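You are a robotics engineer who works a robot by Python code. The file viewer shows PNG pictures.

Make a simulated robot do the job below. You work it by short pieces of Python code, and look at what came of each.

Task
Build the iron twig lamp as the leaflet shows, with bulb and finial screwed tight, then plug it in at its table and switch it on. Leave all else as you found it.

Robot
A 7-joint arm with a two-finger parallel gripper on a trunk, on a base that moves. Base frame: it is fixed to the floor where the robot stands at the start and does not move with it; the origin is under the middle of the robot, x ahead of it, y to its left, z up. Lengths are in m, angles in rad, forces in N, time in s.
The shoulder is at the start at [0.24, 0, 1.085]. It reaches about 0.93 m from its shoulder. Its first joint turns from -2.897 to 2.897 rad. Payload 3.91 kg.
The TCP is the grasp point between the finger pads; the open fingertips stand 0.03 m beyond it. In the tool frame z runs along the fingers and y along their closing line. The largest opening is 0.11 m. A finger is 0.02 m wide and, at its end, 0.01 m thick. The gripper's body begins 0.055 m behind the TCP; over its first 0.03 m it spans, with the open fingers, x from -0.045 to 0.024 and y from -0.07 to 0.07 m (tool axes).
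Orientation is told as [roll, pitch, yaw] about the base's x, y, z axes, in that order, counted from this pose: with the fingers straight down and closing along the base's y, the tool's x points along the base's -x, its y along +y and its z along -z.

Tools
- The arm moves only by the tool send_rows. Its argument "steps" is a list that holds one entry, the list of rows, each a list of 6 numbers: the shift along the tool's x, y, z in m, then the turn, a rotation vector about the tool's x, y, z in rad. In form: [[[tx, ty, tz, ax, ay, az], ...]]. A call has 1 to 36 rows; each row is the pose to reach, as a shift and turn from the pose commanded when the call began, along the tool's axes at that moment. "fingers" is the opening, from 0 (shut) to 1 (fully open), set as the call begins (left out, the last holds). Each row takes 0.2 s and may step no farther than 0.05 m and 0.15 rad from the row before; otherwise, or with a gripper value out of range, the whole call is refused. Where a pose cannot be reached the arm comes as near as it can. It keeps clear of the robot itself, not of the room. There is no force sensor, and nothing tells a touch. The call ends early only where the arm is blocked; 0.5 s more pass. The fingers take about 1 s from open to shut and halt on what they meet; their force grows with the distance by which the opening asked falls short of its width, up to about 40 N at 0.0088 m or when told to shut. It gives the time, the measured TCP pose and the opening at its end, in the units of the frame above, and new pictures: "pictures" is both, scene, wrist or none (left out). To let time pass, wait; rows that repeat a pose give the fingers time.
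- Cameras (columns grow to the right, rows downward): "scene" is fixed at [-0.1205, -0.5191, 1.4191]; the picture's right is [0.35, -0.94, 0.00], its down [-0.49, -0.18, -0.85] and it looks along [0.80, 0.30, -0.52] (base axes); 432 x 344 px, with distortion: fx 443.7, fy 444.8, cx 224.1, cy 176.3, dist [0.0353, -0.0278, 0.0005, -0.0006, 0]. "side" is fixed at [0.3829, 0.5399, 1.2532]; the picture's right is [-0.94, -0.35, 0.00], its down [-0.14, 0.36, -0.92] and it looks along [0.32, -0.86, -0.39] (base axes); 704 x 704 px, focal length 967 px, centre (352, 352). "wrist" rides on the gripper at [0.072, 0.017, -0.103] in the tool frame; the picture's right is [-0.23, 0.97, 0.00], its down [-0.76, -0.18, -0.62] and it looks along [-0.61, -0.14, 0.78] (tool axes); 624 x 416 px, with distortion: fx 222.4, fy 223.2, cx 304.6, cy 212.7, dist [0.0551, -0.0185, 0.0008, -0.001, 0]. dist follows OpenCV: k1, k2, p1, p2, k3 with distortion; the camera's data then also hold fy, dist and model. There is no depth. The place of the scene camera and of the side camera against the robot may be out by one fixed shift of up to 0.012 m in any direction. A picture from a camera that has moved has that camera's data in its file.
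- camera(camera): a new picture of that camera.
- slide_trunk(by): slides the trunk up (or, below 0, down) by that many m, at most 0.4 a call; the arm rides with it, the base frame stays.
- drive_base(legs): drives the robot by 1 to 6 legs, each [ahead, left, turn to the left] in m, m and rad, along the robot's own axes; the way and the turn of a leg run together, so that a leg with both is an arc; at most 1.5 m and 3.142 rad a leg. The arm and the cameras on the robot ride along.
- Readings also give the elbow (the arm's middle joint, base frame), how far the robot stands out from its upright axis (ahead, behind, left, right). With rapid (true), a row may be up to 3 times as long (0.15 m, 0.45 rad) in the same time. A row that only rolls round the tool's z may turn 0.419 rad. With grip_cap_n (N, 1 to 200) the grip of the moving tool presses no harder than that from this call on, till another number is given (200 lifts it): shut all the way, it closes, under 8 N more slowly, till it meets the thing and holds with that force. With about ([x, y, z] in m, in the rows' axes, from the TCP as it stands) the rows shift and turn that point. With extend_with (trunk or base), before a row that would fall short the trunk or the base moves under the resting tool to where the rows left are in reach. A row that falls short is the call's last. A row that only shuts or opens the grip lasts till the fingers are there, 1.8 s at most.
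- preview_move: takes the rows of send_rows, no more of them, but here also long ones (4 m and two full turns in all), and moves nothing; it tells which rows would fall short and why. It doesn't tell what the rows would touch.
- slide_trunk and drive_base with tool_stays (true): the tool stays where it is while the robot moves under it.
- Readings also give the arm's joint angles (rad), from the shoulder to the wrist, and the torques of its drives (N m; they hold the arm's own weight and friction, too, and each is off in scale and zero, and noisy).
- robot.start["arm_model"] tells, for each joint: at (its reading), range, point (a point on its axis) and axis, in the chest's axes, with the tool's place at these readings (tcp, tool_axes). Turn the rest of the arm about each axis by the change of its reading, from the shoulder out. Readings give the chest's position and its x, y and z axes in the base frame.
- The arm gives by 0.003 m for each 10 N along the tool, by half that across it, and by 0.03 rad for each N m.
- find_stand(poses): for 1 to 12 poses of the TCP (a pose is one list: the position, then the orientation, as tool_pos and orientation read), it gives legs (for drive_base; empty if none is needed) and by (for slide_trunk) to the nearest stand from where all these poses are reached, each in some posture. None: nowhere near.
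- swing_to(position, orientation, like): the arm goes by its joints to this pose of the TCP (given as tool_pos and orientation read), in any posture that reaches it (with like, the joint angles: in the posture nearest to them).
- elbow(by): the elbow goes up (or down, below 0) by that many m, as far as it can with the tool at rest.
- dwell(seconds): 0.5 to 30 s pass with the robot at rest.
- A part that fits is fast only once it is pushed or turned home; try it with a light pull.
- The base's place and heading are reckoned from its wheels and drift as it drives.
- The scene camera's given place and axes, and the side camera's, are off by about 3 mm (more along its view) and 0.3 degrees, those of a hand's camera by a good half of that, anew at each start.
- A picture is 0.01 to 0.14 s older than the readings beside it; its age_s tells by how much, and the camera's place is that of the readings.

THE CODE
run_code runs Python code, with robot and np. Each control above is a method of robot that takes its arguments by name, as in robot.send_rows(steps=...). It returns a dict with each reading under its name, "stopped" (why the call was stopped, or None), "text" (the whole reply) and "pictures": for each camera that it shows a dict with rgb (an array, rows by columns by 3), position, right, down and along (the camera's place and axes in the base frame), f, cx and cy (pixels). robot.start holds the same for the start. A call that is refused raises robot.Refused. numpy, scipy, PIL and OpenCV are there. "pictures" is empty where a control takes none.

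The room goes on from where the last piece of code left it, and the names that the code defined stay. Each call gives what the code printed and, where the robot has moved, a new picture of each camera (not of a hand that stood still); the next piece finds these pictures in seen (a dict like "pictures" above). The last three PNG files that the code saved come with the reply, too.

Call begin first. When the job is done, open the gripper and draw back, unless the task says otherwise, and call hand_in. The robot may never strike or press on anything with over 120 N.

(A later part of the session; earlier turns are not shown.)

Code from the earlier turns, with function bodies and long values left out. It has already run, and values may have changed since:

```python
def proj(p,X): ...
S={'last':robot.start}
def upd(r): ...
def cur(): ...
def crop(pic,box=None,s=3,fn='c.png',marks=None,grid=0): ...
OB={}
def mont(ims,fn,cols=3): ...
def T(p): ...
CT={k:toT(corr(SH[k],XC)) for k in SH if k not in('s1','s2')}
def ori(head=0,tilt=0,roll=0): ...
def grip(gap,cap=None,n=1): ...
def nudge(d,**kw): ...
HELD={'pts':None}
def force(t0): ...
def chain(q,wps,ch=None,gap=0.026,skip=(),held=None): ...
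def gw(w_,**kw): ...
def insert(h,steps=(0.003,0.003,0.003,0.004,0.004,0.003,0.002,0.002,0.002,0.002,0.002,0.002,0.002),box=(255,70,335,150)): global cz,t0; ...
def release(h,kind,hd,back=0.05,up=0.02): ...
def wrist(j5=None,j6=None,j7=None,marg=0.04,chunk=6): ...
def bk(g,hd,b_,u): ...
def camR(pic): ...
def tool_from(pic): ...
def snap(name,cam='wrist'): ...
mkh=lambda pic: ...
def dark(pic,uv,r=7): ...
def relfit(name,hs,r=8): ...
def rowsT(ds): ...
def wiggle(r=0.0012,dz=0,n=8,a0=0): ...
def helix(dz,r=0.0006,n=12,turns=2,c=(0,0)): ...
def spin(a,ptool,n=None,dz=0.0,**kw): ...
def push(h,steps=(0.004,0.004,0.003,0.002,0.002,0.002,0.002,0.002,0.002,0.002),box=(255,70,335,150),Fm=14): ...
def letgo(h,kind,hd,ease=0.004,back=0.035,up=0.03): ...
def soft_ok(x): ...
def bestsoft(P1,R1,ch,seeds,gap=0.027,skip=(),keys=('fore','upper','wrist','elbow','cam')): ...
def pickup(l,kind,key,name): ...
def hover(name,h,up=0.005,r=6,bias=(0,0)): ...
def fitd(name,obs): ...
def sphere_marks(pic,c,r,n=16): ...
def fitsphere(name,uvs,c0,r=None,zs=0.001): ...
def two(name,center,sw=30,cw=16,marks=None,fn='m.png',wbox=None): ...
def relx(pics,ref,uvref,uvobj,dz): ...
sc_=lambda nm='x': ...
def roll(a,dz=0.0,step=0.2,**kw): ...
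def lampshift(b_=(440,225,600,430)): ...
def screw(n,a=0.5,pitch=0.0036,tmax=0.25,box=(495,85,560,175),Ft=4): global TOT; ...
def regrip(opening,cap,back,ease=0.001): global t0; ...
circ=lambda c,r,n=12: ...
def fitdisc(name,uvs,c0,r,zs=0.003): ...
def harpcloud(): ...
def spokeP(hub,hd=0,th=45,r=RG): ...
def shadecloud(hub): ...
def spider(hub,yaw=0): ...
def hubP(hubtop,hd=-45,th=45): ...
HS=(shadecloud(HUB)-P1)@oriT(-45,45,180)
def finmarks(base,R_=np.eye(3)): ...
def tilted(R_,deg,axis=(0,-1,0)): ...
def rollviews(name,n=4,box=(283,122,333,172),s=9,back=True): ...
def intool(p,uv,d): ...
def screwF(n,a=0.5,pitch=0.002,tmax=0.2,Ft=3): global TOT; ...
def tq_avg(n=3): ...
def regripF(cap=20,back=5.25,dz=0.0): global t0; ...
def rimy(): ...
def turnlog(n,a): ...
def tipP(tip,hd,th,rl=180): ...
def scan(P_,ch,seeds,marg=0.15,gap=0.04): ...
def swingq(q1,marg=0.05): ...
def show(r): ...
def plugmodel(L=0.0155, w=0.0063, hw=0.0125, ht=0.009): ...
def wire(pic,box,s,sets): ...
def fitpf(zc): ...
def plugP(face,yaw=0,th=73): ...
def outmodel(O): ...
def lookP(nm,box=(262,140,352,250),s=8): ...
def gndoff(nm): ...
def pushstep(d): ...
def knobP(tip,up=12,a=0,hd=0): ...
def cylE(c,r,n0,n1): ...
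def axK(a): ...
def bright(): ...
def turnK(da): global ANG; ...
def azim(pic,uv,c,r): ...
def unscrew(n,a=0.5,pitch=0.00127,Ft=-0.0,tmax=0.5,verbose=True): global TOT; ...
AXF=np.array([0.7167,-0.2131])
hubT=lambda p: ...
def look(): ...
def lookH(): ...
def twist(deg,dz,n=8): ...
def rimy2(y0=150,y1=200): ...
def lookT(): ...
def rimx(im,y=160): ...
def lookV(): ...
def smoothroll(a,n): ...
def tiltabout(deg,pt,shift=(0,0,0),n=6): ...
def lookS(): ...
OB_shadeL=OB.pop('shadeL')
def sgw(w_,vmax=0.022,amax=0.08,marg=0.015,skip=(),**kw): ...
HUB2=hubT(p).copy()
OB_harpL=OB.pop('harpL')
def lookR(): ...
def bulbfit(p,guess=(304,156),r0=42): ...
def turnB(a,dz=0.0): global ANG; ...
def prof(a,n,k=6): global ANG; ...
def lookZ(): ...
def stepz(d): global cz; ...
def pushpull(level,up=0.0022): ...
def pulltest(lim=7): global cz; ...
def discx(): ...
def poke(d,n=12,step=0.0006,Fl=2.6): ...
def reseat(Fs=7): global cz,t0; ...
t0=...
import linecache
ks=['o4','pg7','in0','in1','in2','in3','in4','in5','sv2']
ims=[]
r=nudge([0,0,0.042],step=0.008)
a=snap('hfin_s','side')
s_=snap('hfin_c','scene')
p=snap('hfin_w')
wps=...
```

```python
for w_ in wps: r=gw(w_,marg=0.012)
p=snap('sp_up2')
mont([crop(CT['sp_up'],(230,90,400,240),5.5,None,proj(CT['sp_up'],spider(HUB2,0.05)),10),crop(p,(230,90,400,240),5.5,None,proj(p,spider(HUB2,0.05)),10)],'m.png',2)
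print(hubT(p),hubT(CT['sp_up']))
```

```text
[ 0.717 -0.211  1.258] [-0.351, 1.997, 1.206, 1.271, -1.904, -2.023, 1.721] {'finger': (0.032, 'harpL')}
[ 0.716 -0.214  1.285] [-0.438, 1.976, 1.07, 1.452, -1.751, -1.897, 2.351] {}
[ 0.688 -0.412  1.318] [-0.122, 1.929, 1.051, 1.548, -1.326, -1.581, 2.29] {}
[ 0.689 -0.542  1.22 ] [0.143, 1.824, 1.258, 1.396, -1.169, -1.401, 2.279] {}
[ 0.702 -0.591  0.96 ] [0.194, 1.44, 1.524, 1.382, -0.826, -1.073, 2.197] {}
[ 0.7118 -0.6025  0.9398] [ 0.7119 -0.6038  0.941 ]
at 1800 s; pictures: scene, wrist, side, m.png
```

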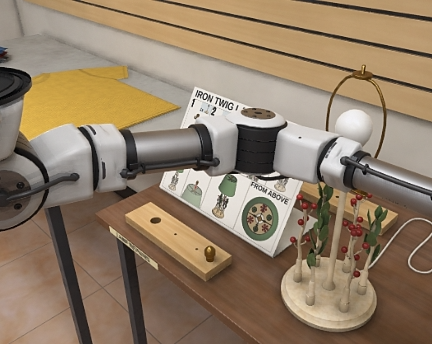

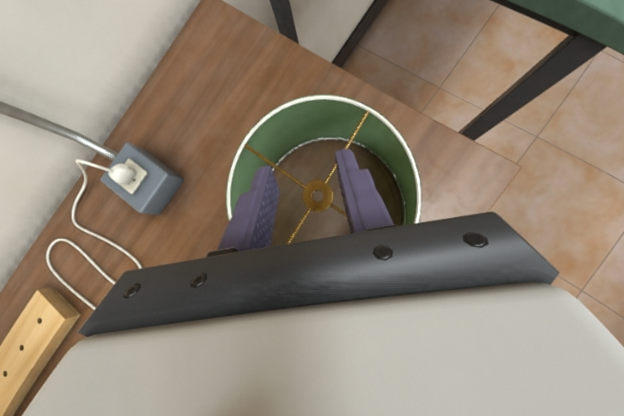

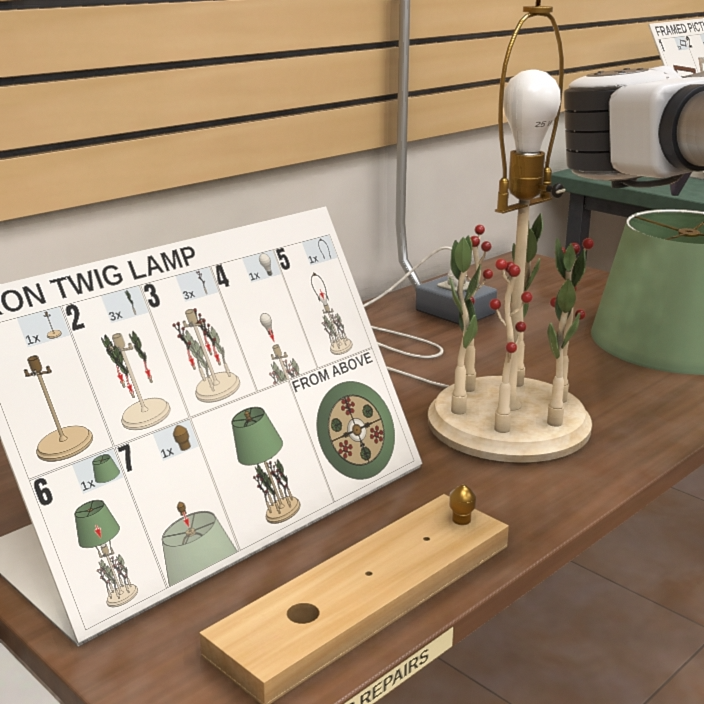

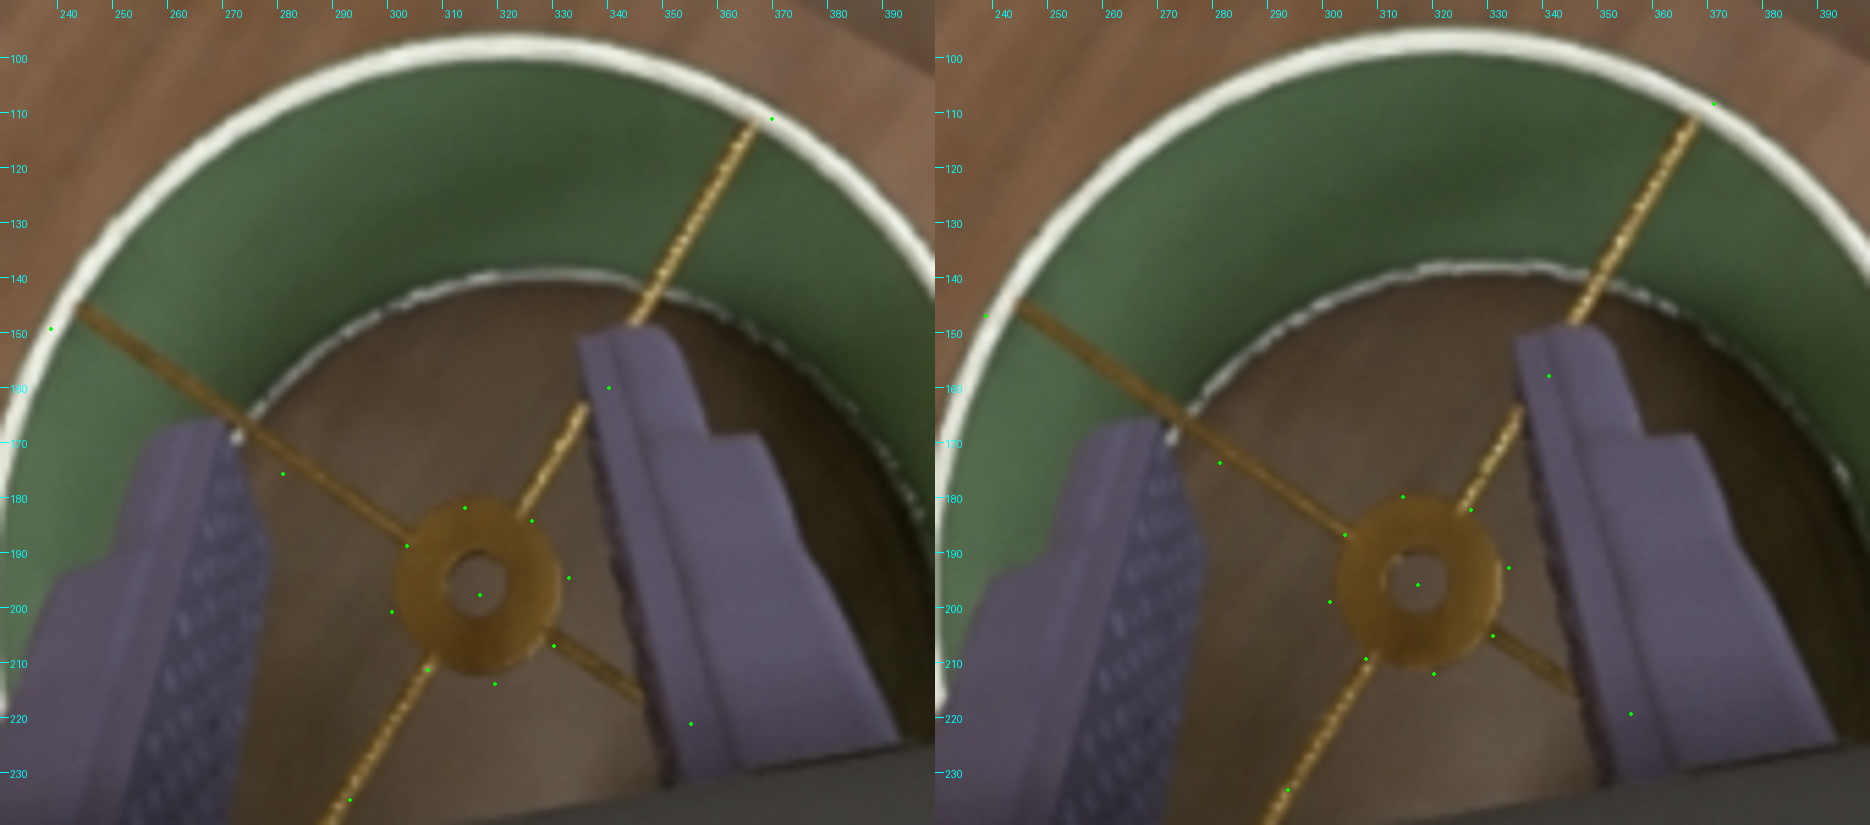

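```python
r=gw(hubP(HUB2+[0,0,0.015],-45),marg=0.0,skip=('shadeT',),step=0.015)
t0=tq_avg(2)
r=gw(hubP(HUB2,-45),marg=0.0,skip=('shadeT',),step=0.005);print(force(t0)[0])
p=snap('sp_in');print(hubT(p),hubT(CT['sp_rel']))
b=(266,140,346,220)
mont([crop(CT['sp_rel'],b,8,None,None,5),crop(p,b,8,None,None,5),crop(CT['hs1'],b,8,None,None,5)],'m.png',3)
```

```text
[ 0.702 -0.594  0.913] [0.202, 1.374, 1.562, 1.358, -0.747, -1.018, 2.164] {}
[ 0.699 -0.595  0.9  ] [0.202, 1.353, 1.574, 1.351, -0.73, -0.997, 2.164] {}
[-0.3 -0.2  0.7]
[ 0.7088 -0.6046  0.8813] [ 0.7108 -0.6029  0.8806]
at 1803 s; pictures: scene, wrist, side, m.png
```

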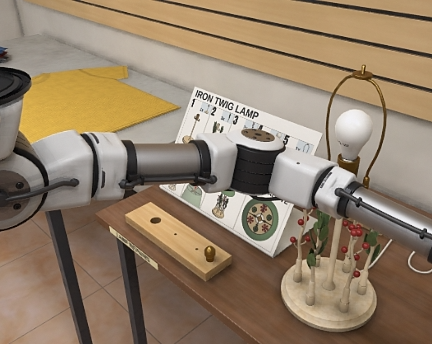

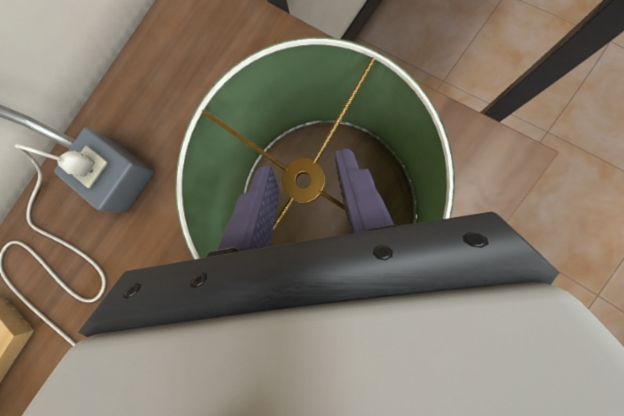

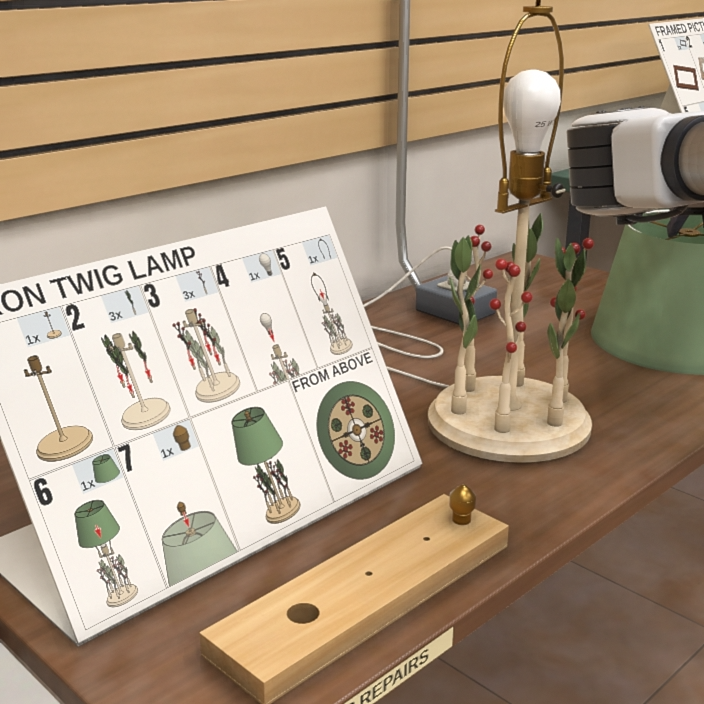

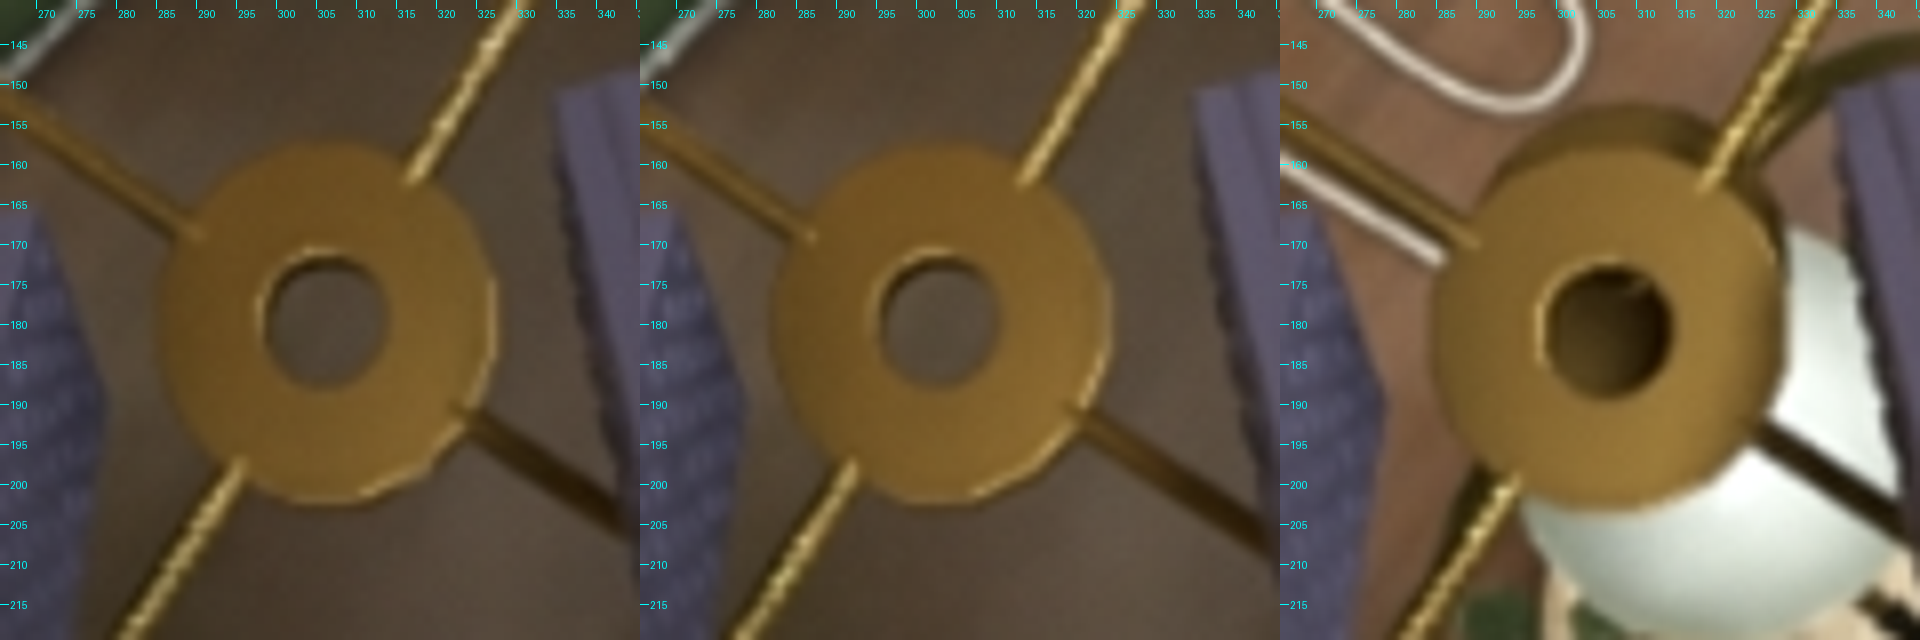

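```python
r=nudge([0.0019,0.0016,-0.0003]);upd(robot.dwell(seconds=0.5))
ims=[];lookS()
r=grip(0,cap=3.3,n=5);lookS()
r=nudge([0,0,0.015],step=0.003);lookS()
mont(ims,'m.png',4)
```

```text
0.0399 [ 0.7114 -0.6028  0.8795] [0.197, 1.353, 1.574, 1.351, -0.73, -0.993, 2.169] [-0.1, -0.2]
0.0272 [ 0.7109 -0.6027  0.8799] [0.195, 1.351, 1.574, 1.353, -0.731, -0.993, 2.169] [-0.1, -0.3]
0.0269 [ 0.7095 -0.6006  0.8947] [0.188, 1.37, 1.56, 1.37, -0.75, -1.014, 2.178] [-0.1, -0.2]
at 1809 s; pictures: scene, wrist, side, m.png
```

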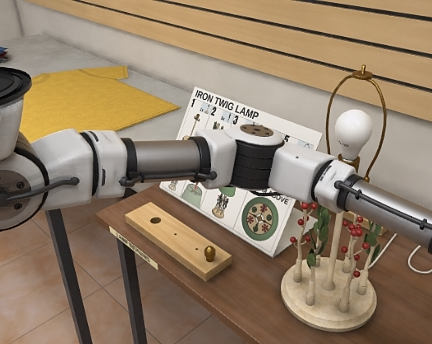

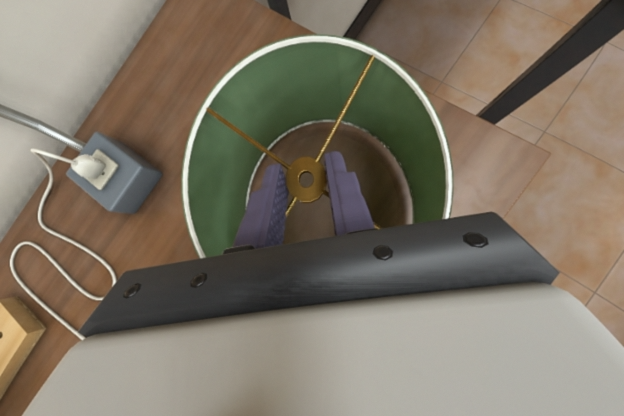

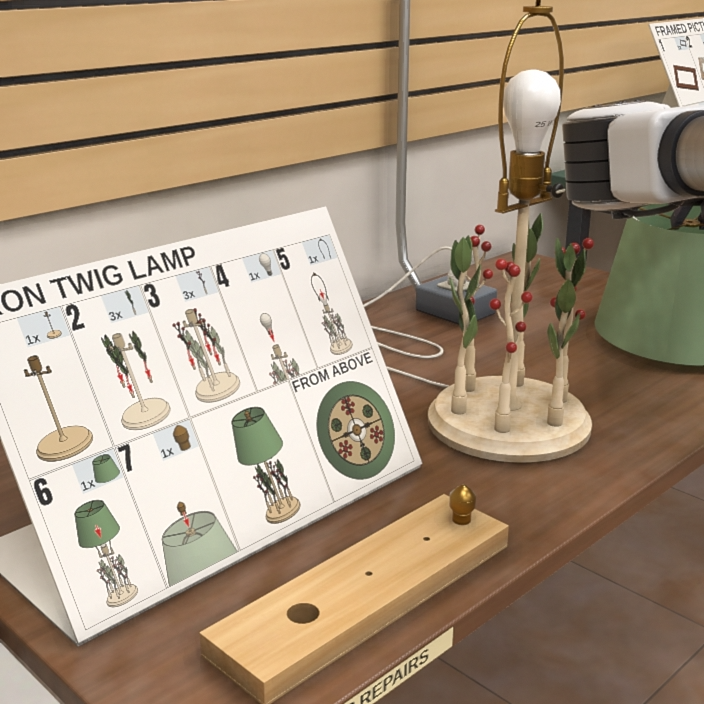

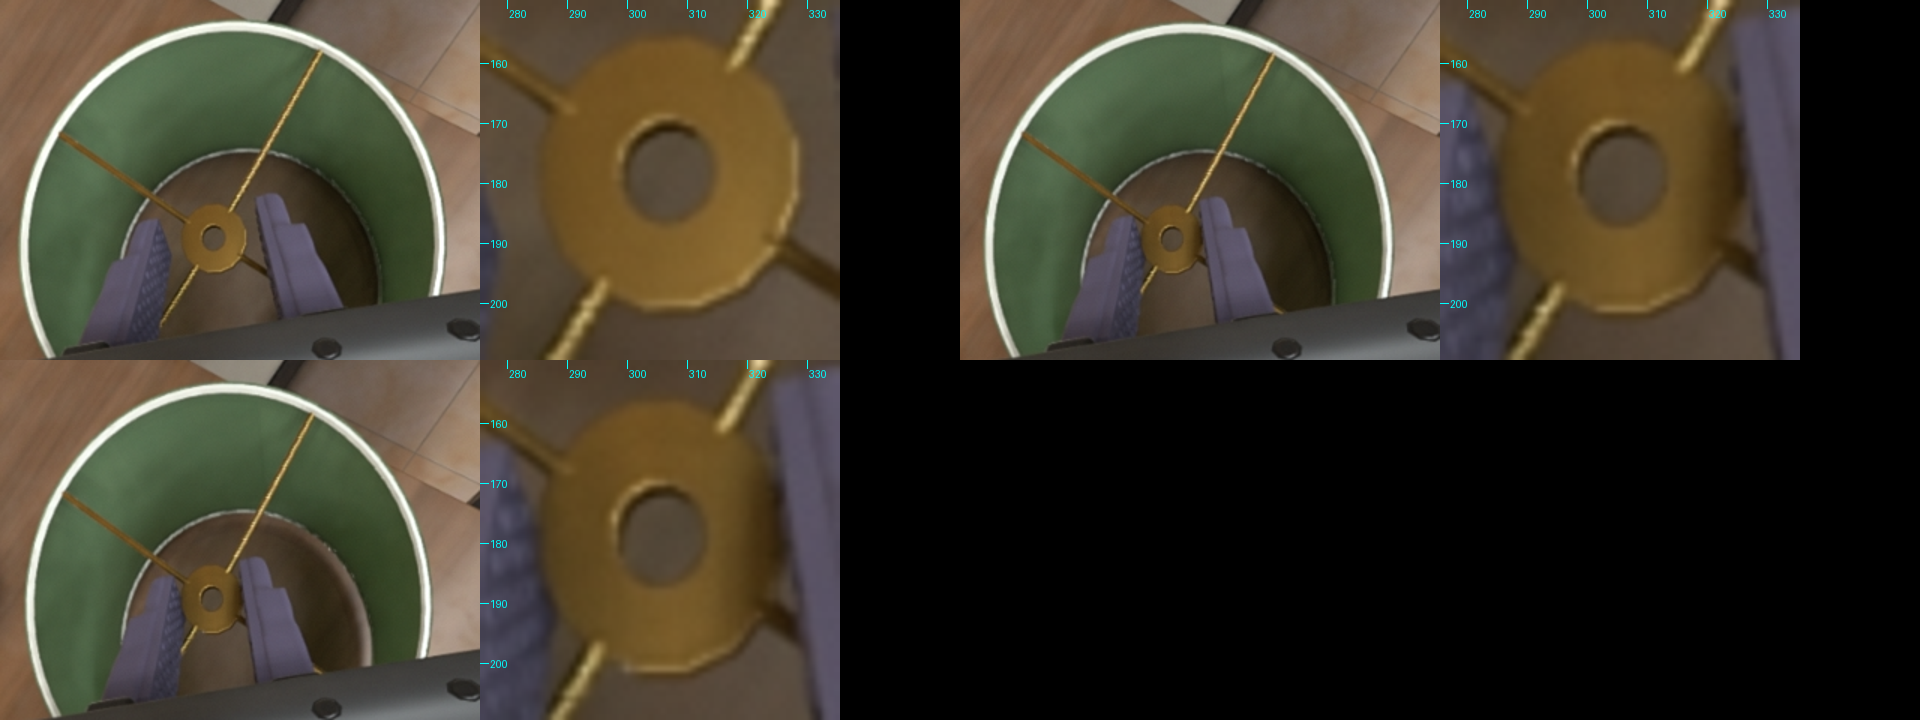

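```python
OB_shadeT=OB.pop('shadeT');HELD['pts']=HS
wps=[hubP(HUB2+[0,0,0.1],-45),hubP([0.70,-0.55,1.2],-40),hubP([0.70,-0.48,1.395],-35),hubP(np.r_[AXF,1.395],-35),hubP(np.r_[AXF,1.30],-42)]
qs=chain(np.array(S['last']['joint angles']),wps,None,0.028,(),HS)
ims=[]
for w_ in wps:
    r=sgw(w_,marg=0.012)
    p=snap('x2');ims.append(crop(p,(145,10,485,270),1.15,None))
    if not 0.024<r['finger_gap']<0.03: print('gap!');break
mont(ims,'m.png',5)
```

```text
ok   [ 0.701 -0.593  0.999] [ 0.19  1.48  1.48  1.4  -0.87 -1.12  2.22] elb [ 0.57 -0.13  1.12] {'held': (0.029, 'table')}
ok   [ 0.689 -0.541  1.219] [ 0.14  1.78  1.24  1.42 -1.13 -1.42  2.27] elb [ 0.56 -0.11  1.23] {}
ok   [ 0.688 -0.472  1.414] [ 0.16  2.07  1.07  1.12 -1.29 -1.64  2.45] elb [ 0.52 -0.11  1.34] {}
ok   [ 0.705 -0.205  1.414] [-0.48  1.88  0.69  1.58 -1.47 -1.78  2.59] elb [0.53 0.11 1.28] {'held': (0.028, 'harpL')}
ok   [ 0.706 -0.204  1.319] [-0.55  1.65  0.73  1.82 -1.45 -1.69  2.63] elb [0.54 0.14 1.2 ] {}
[ 0.702 -0.593  0.999] [0.194, 1.485, 1.482, 1.393, -0.869, -1.115, 2.218] 0.0268
[ 0.69  -0.54   1.218] [0.14, 1.787, 1.243, 1.417, -1.138, -1.417, 2.276] 0.0262
[ 0.687 -0.474  1.415] [0.192, 2.046, 1.023, 1.108, -1.225, -1.676, 2.457] 0.0262
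[ 0.707 -0.204  1.415] [-0.478, 1.888, 0.688, 1.569, -1.475, -1.772, 2.595] 0.0262
[ 0.705 -0.202  1.317] [-0.552, 1.653, 0.733, 1.827, -1.45, -1.689, 2.635] 0.0262
at 1824 s; pictures: scene, wrist, side, m.png
```

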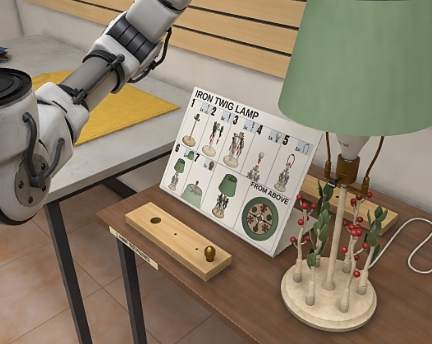

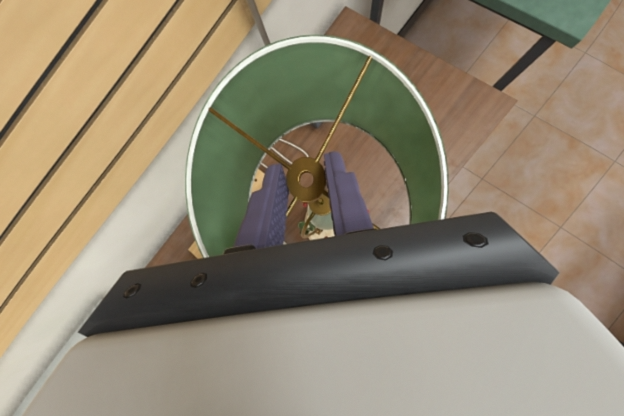

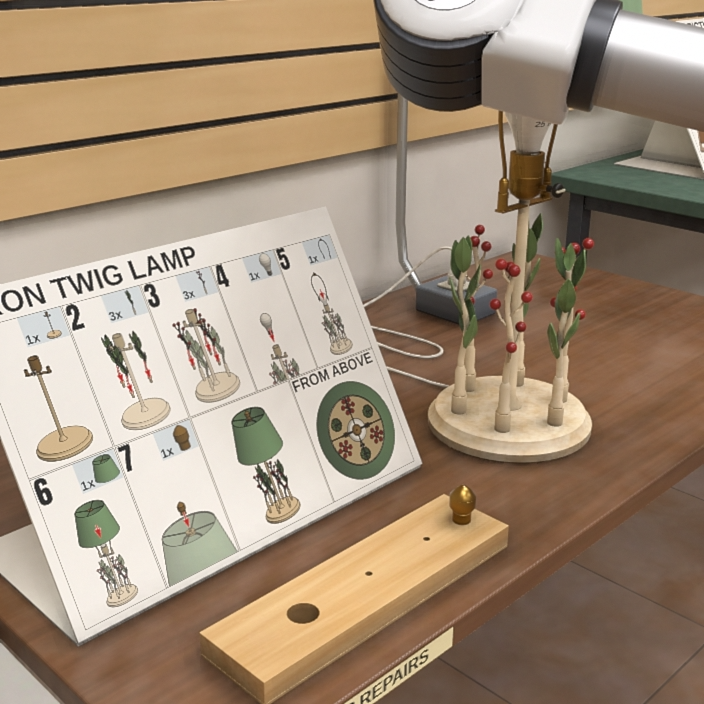

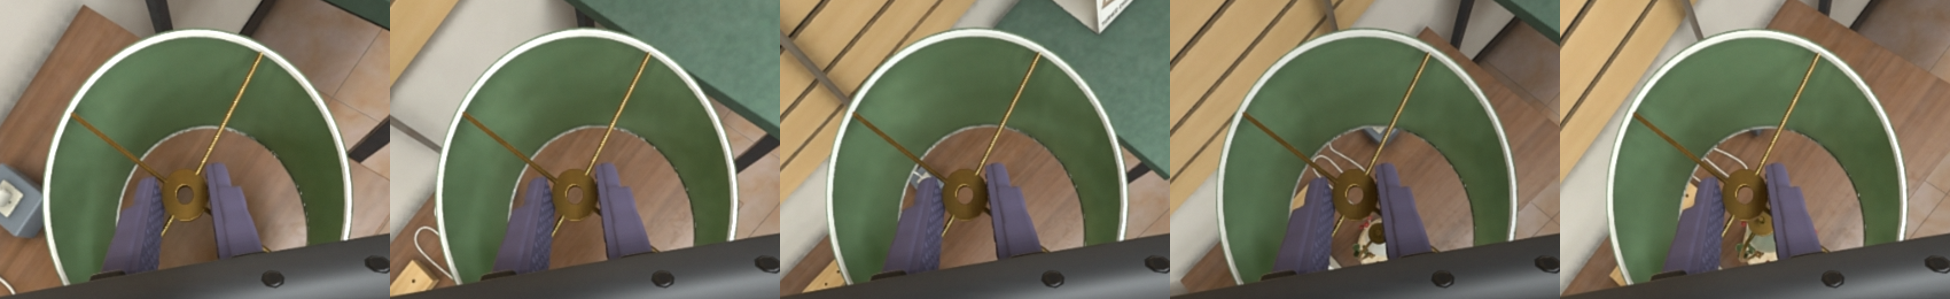

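```python
STUD=np.r_[AXF,1.190]
r=sgw(hubP(STUD+[0,0,0.045],-42),marg=0.0,skip=('harpL',))
p1=snap('hb9n');print(hubT(p1))
r=sgw(hubP(STUD+[0,0,0.024],-42),marg=0.0,skip=('harpL',),vmax=0.008)
p=snap('hb10n');print(hubT(p))
mk=np.vstack([circ(STUD,0.015,12),[STUD,STUD+[0,0,0.013]]])
b=(275,150,340,220)
mont([crop(p1,b,9,None,proj(p1,mk),5),crop(p,b,9,None,proj(p,mk),5),crop(snap('x','scene'),(335,30,395,90),10,None,None,5)],'m.png',3)
```

```text
[ 0.706 -0.205  1.255] [-0.586, 1.525, 0.805, 1.96, -1.37, -1.646, 2.611] 0.0262
[ 0.7165 -0.2145  1.2349]
[ 0.706 -0.202  1.233] [-0.613, 1.484, 0.838, 2.0, -1.351, -1.618, 2.608] 0.0262
[ 0.7156 -0.2139  1.2127]
at 1827 s; pictures: scene, wrist, side, m.png
```

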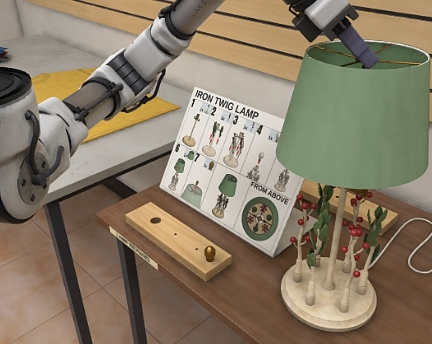

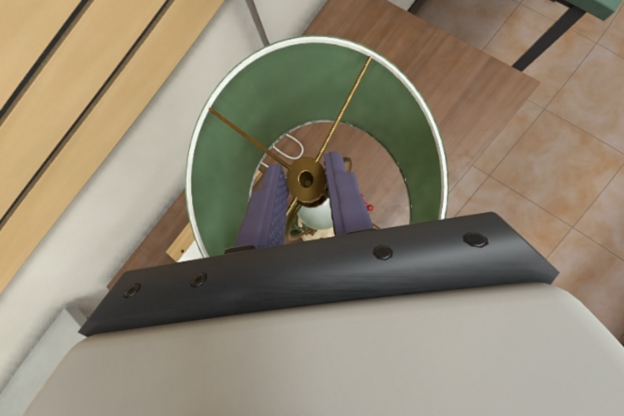

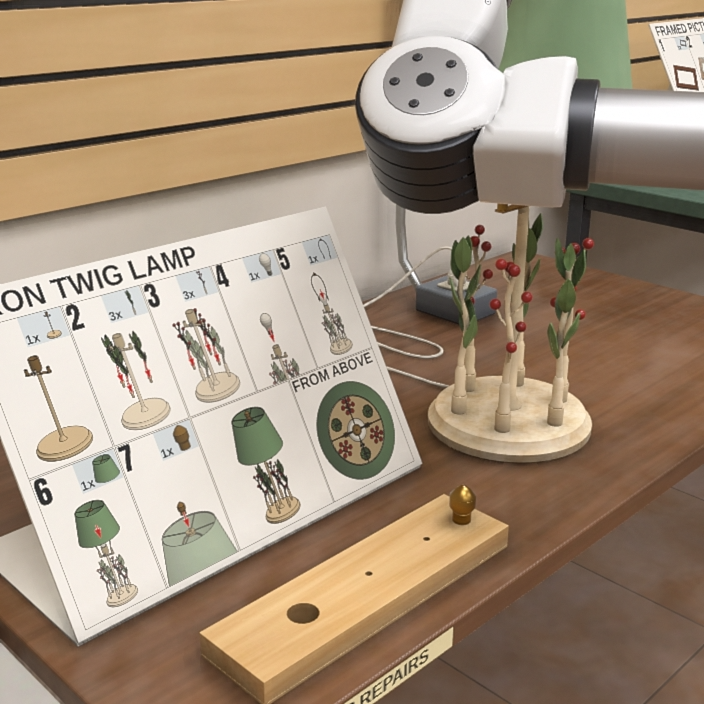

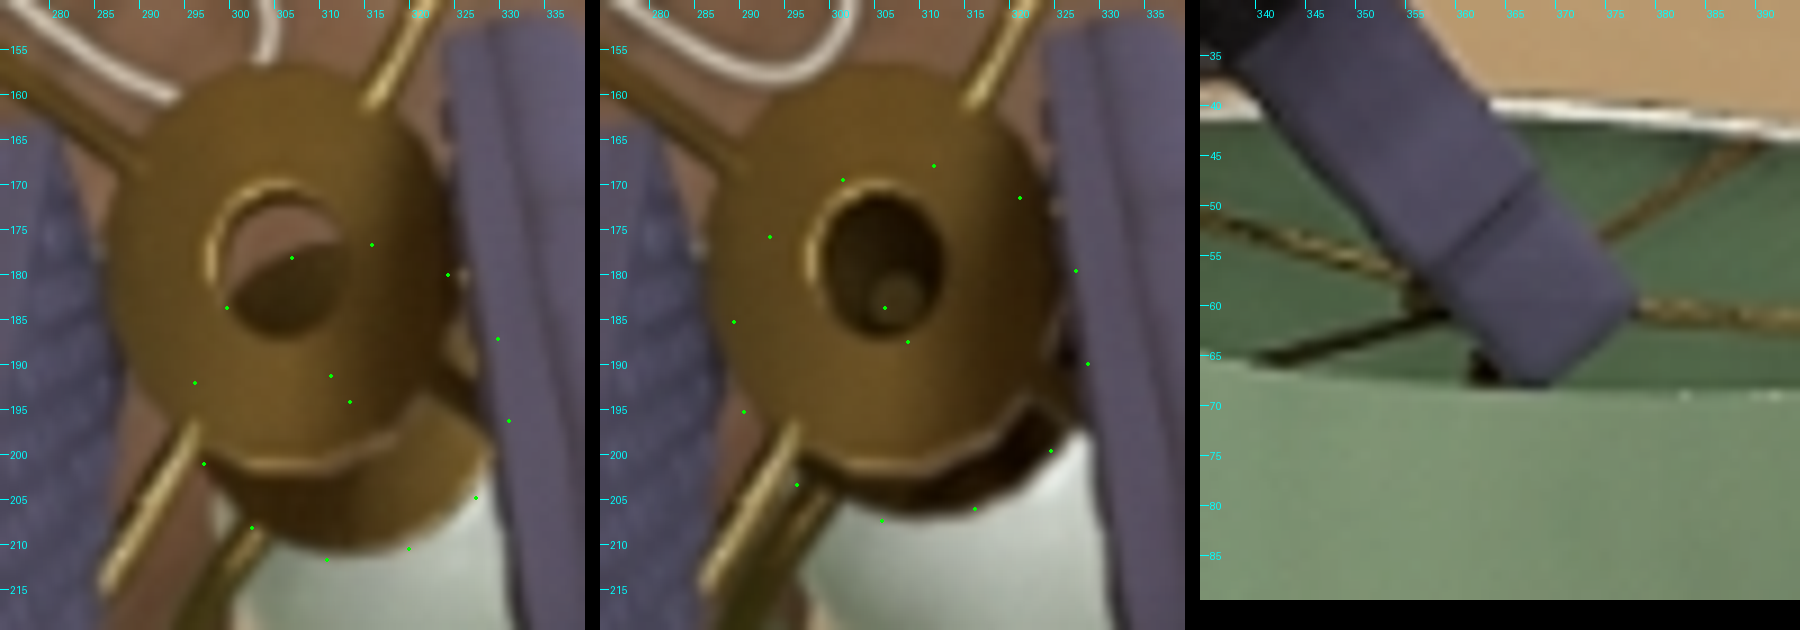

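```python
t0=tq_avg(2);ims=[]
for d in (0.005,0.003,0.002,0.0015):
    r=nudge([0,0,-d],step=0.003);F=force(t0)[0];p=snap('hb11n');ims.append(crop(p,(280,155,335,210),8,None,None,5))
    s_=snap('x3','scene');ims.append(crop(s_,(345,50,385,85),11,None,None,5))
    print(np.round(hubT(p),4),r['finger_gap'],F)
    if F[2]>2.5: break
mont(ims[0::2]+ims[1::2],'m.png',len(ims)//2)
```

```text
[ 0.7164 -0.2126  1.2073] 0.0262 [ 0.2 -0.5  0.4]
[ 0.7168 -0.2132  1.2048] 0.0262 [ 0.3 -0.2  0.6]
[ 0.716 -0.214  1.202] 0.0262 [ 0.2 -0.5  0.5]
[ 0.7168 -0.2132  1.2009] 0.0262 [-0.  -0.6  0.4]
at 1830 s; pictures: scene, wrist, side, m.png
```

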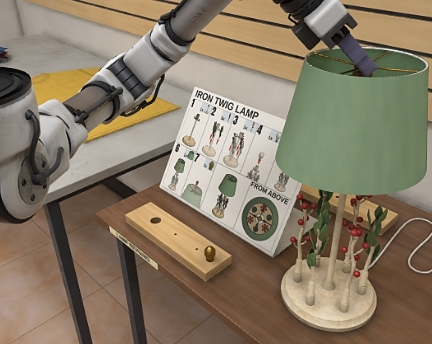

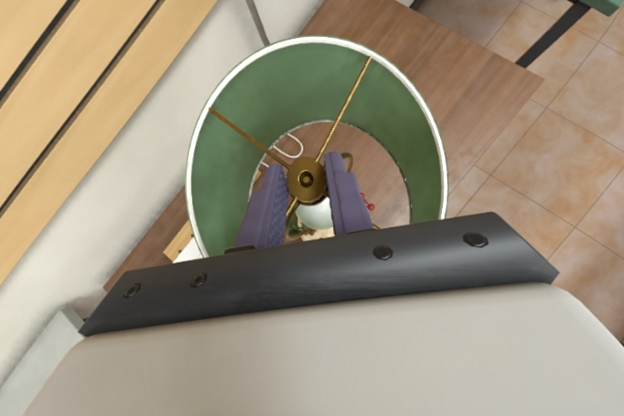

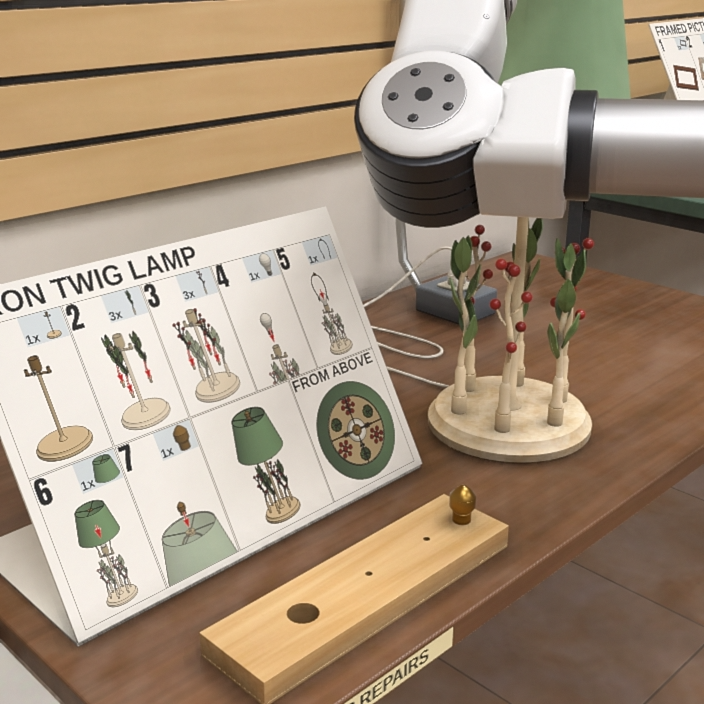

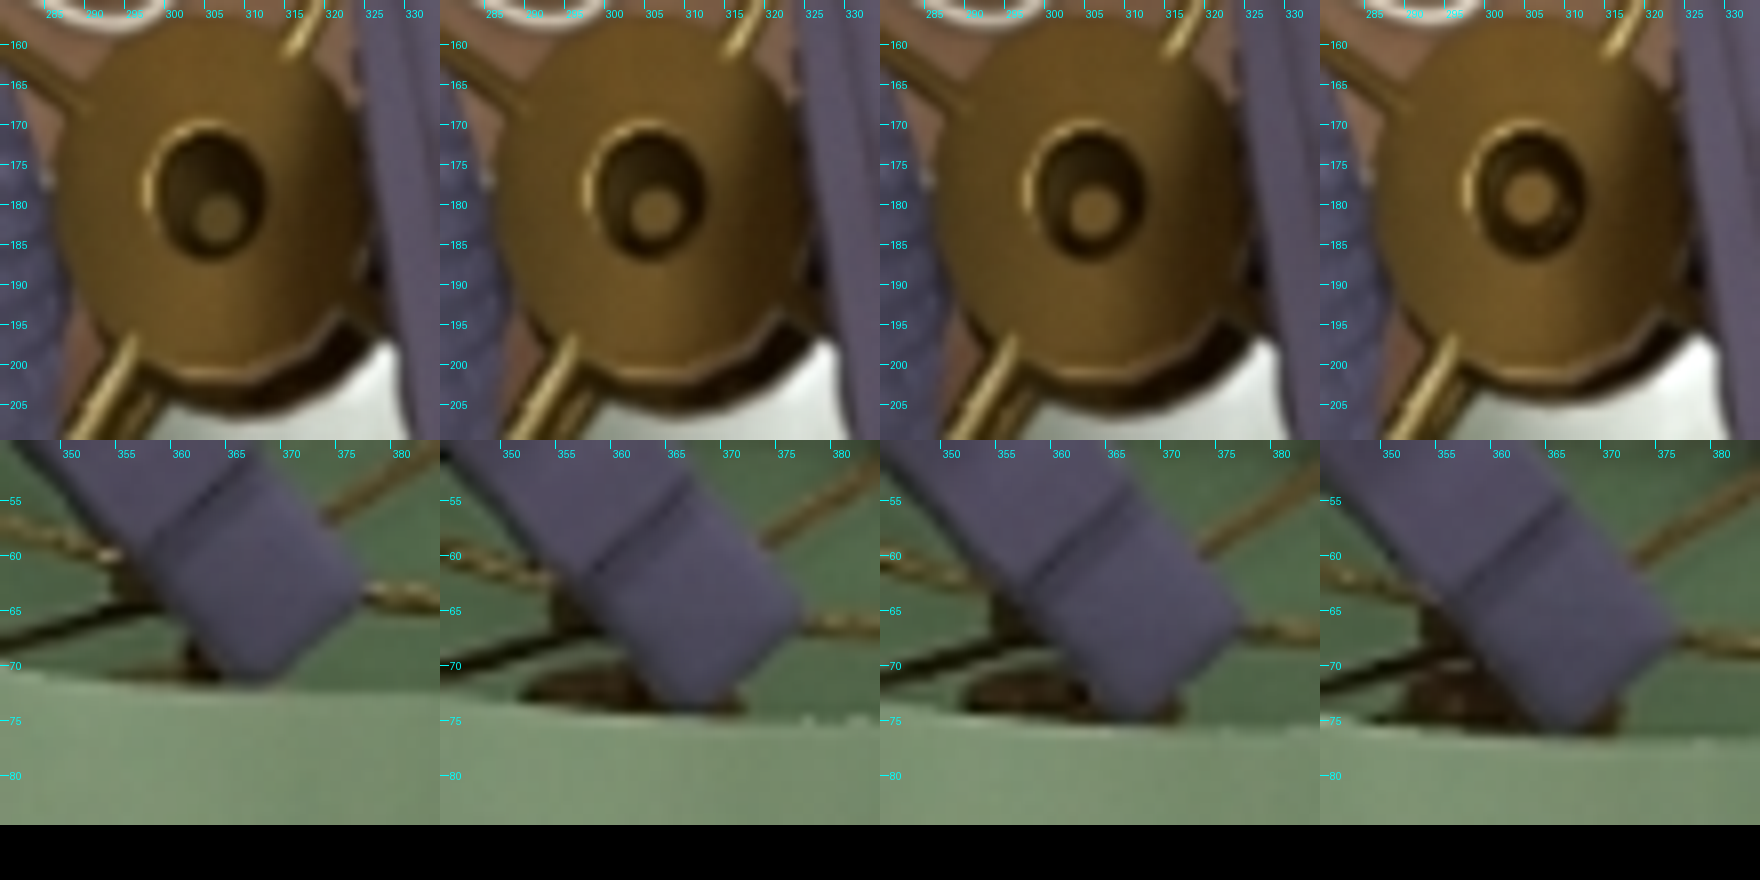

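```python
ims=[]
r=nudge([0,0,-0.001],step=0.003);print(force(t0)[0],r['finger_gap'])
r=grip(0.04,n=4);print(r['finger_gap'])
p=snap('sr_rel');s_=snap('x3','scene')
HELD['pts']=None
mont([crop(p,(165,20,485,260),2,None),crop(p,(275,150,340,215),8,None,None,5),crop(s_,(335,45,395,95),10,None,None,5)],'m.png',3)
```

```text
[1.5 0.4 3.9] 0.0266
0.0404
at 1832 s; pictures: scene, wrist, side, m.png
```

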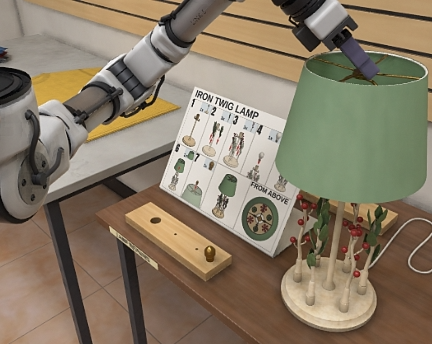

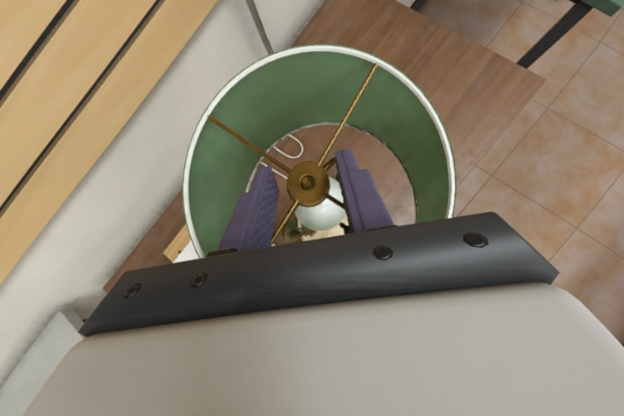

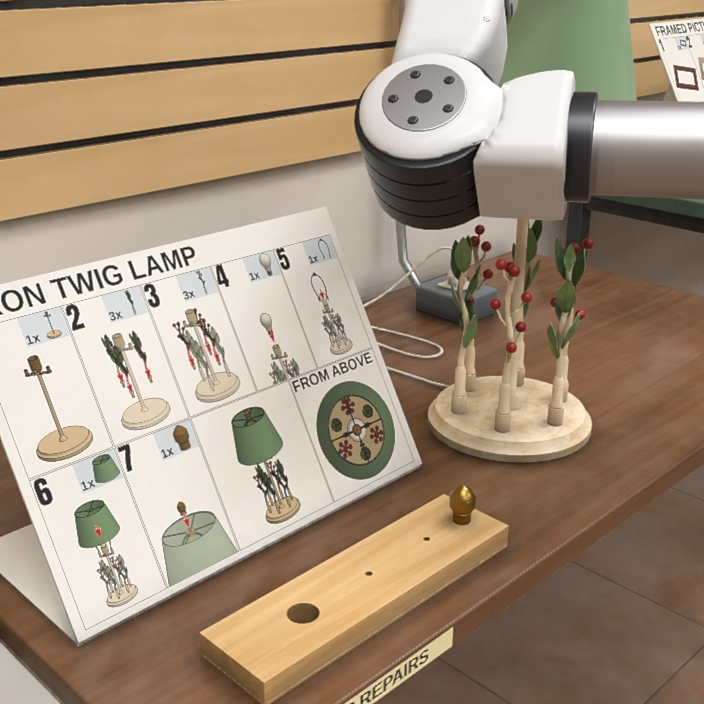

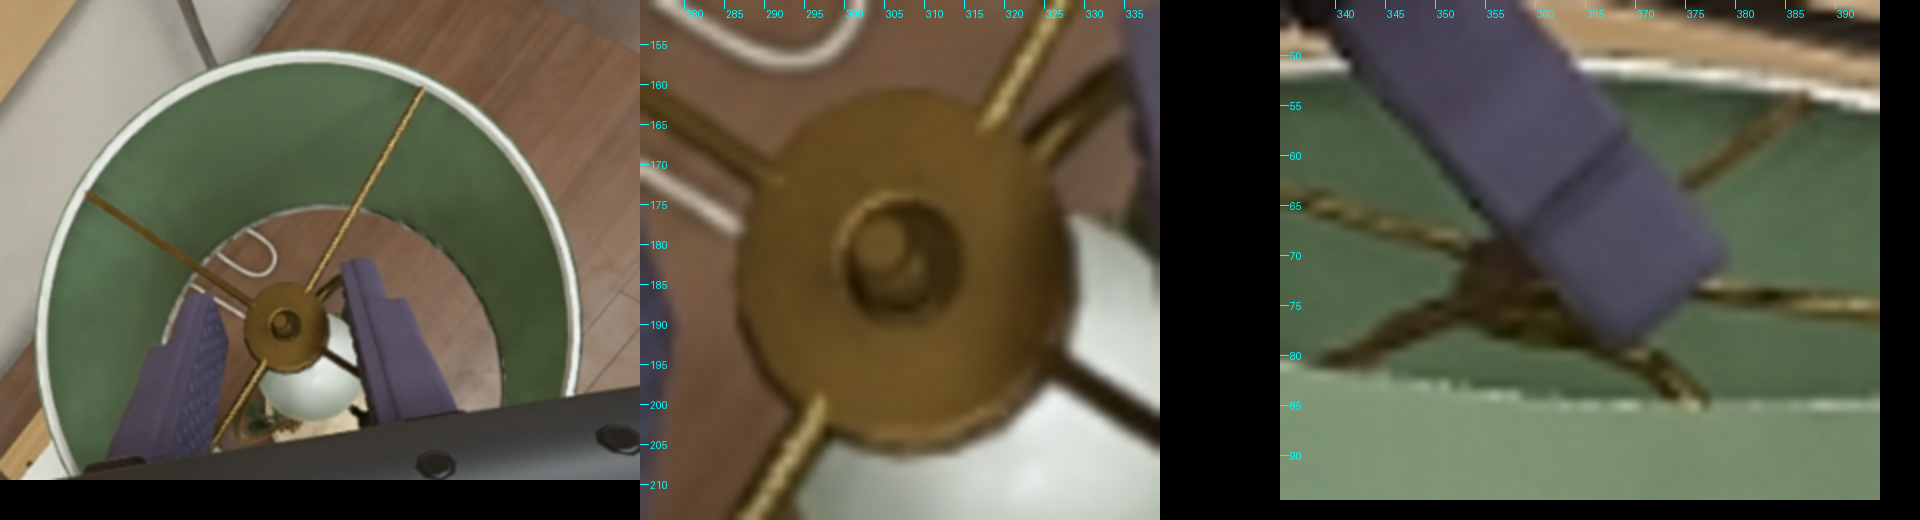

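```python
r=nudge([0,0,0.05],step=0.008)
OB['shadeL']=OB_shadeL
r=gw((np.r_[AXF,1.285],ori(-20,15,180)),marg=0.012)
r=gw((np.r_[AXF,1.262],ori(20,0,180)),marg=0.012)
p=snap('sr_up');a=snap('x','side');s_=snap('x3','scene');print(rimy2(),rimx(a['rgb']),lampshift(),bright())
pt,Rt=p['toolT']
mont([crop(p,(170,20,470,260),3,None,proj(p,circ(np.r_[AXF,1.2015],0.089,72)),None),crop(s_,(335,45,395,95),14,None,None,5)],'m.png',2)
```

```text
[ 0.718 -0.214  1.287] [-0.412, 1.922, 1.03, 1.456, -1.696, -1.946, 2.344] {}
[ 0.715 -0.212  1.261] [-0.361, 1.981, 1.197, 1.299, -1.901, -2.012, 1.695] {}
[179.2, 183.3, 186.1, 186.9, 183.1] (np.int64(423), np.int64(641)) [0.0, -0.2, -0.2, -3.4] (array([117., 133.,  99.]), array([218., 194., 160.]))
at 1837 s; pictures: scene, wrist, side, m.png
```

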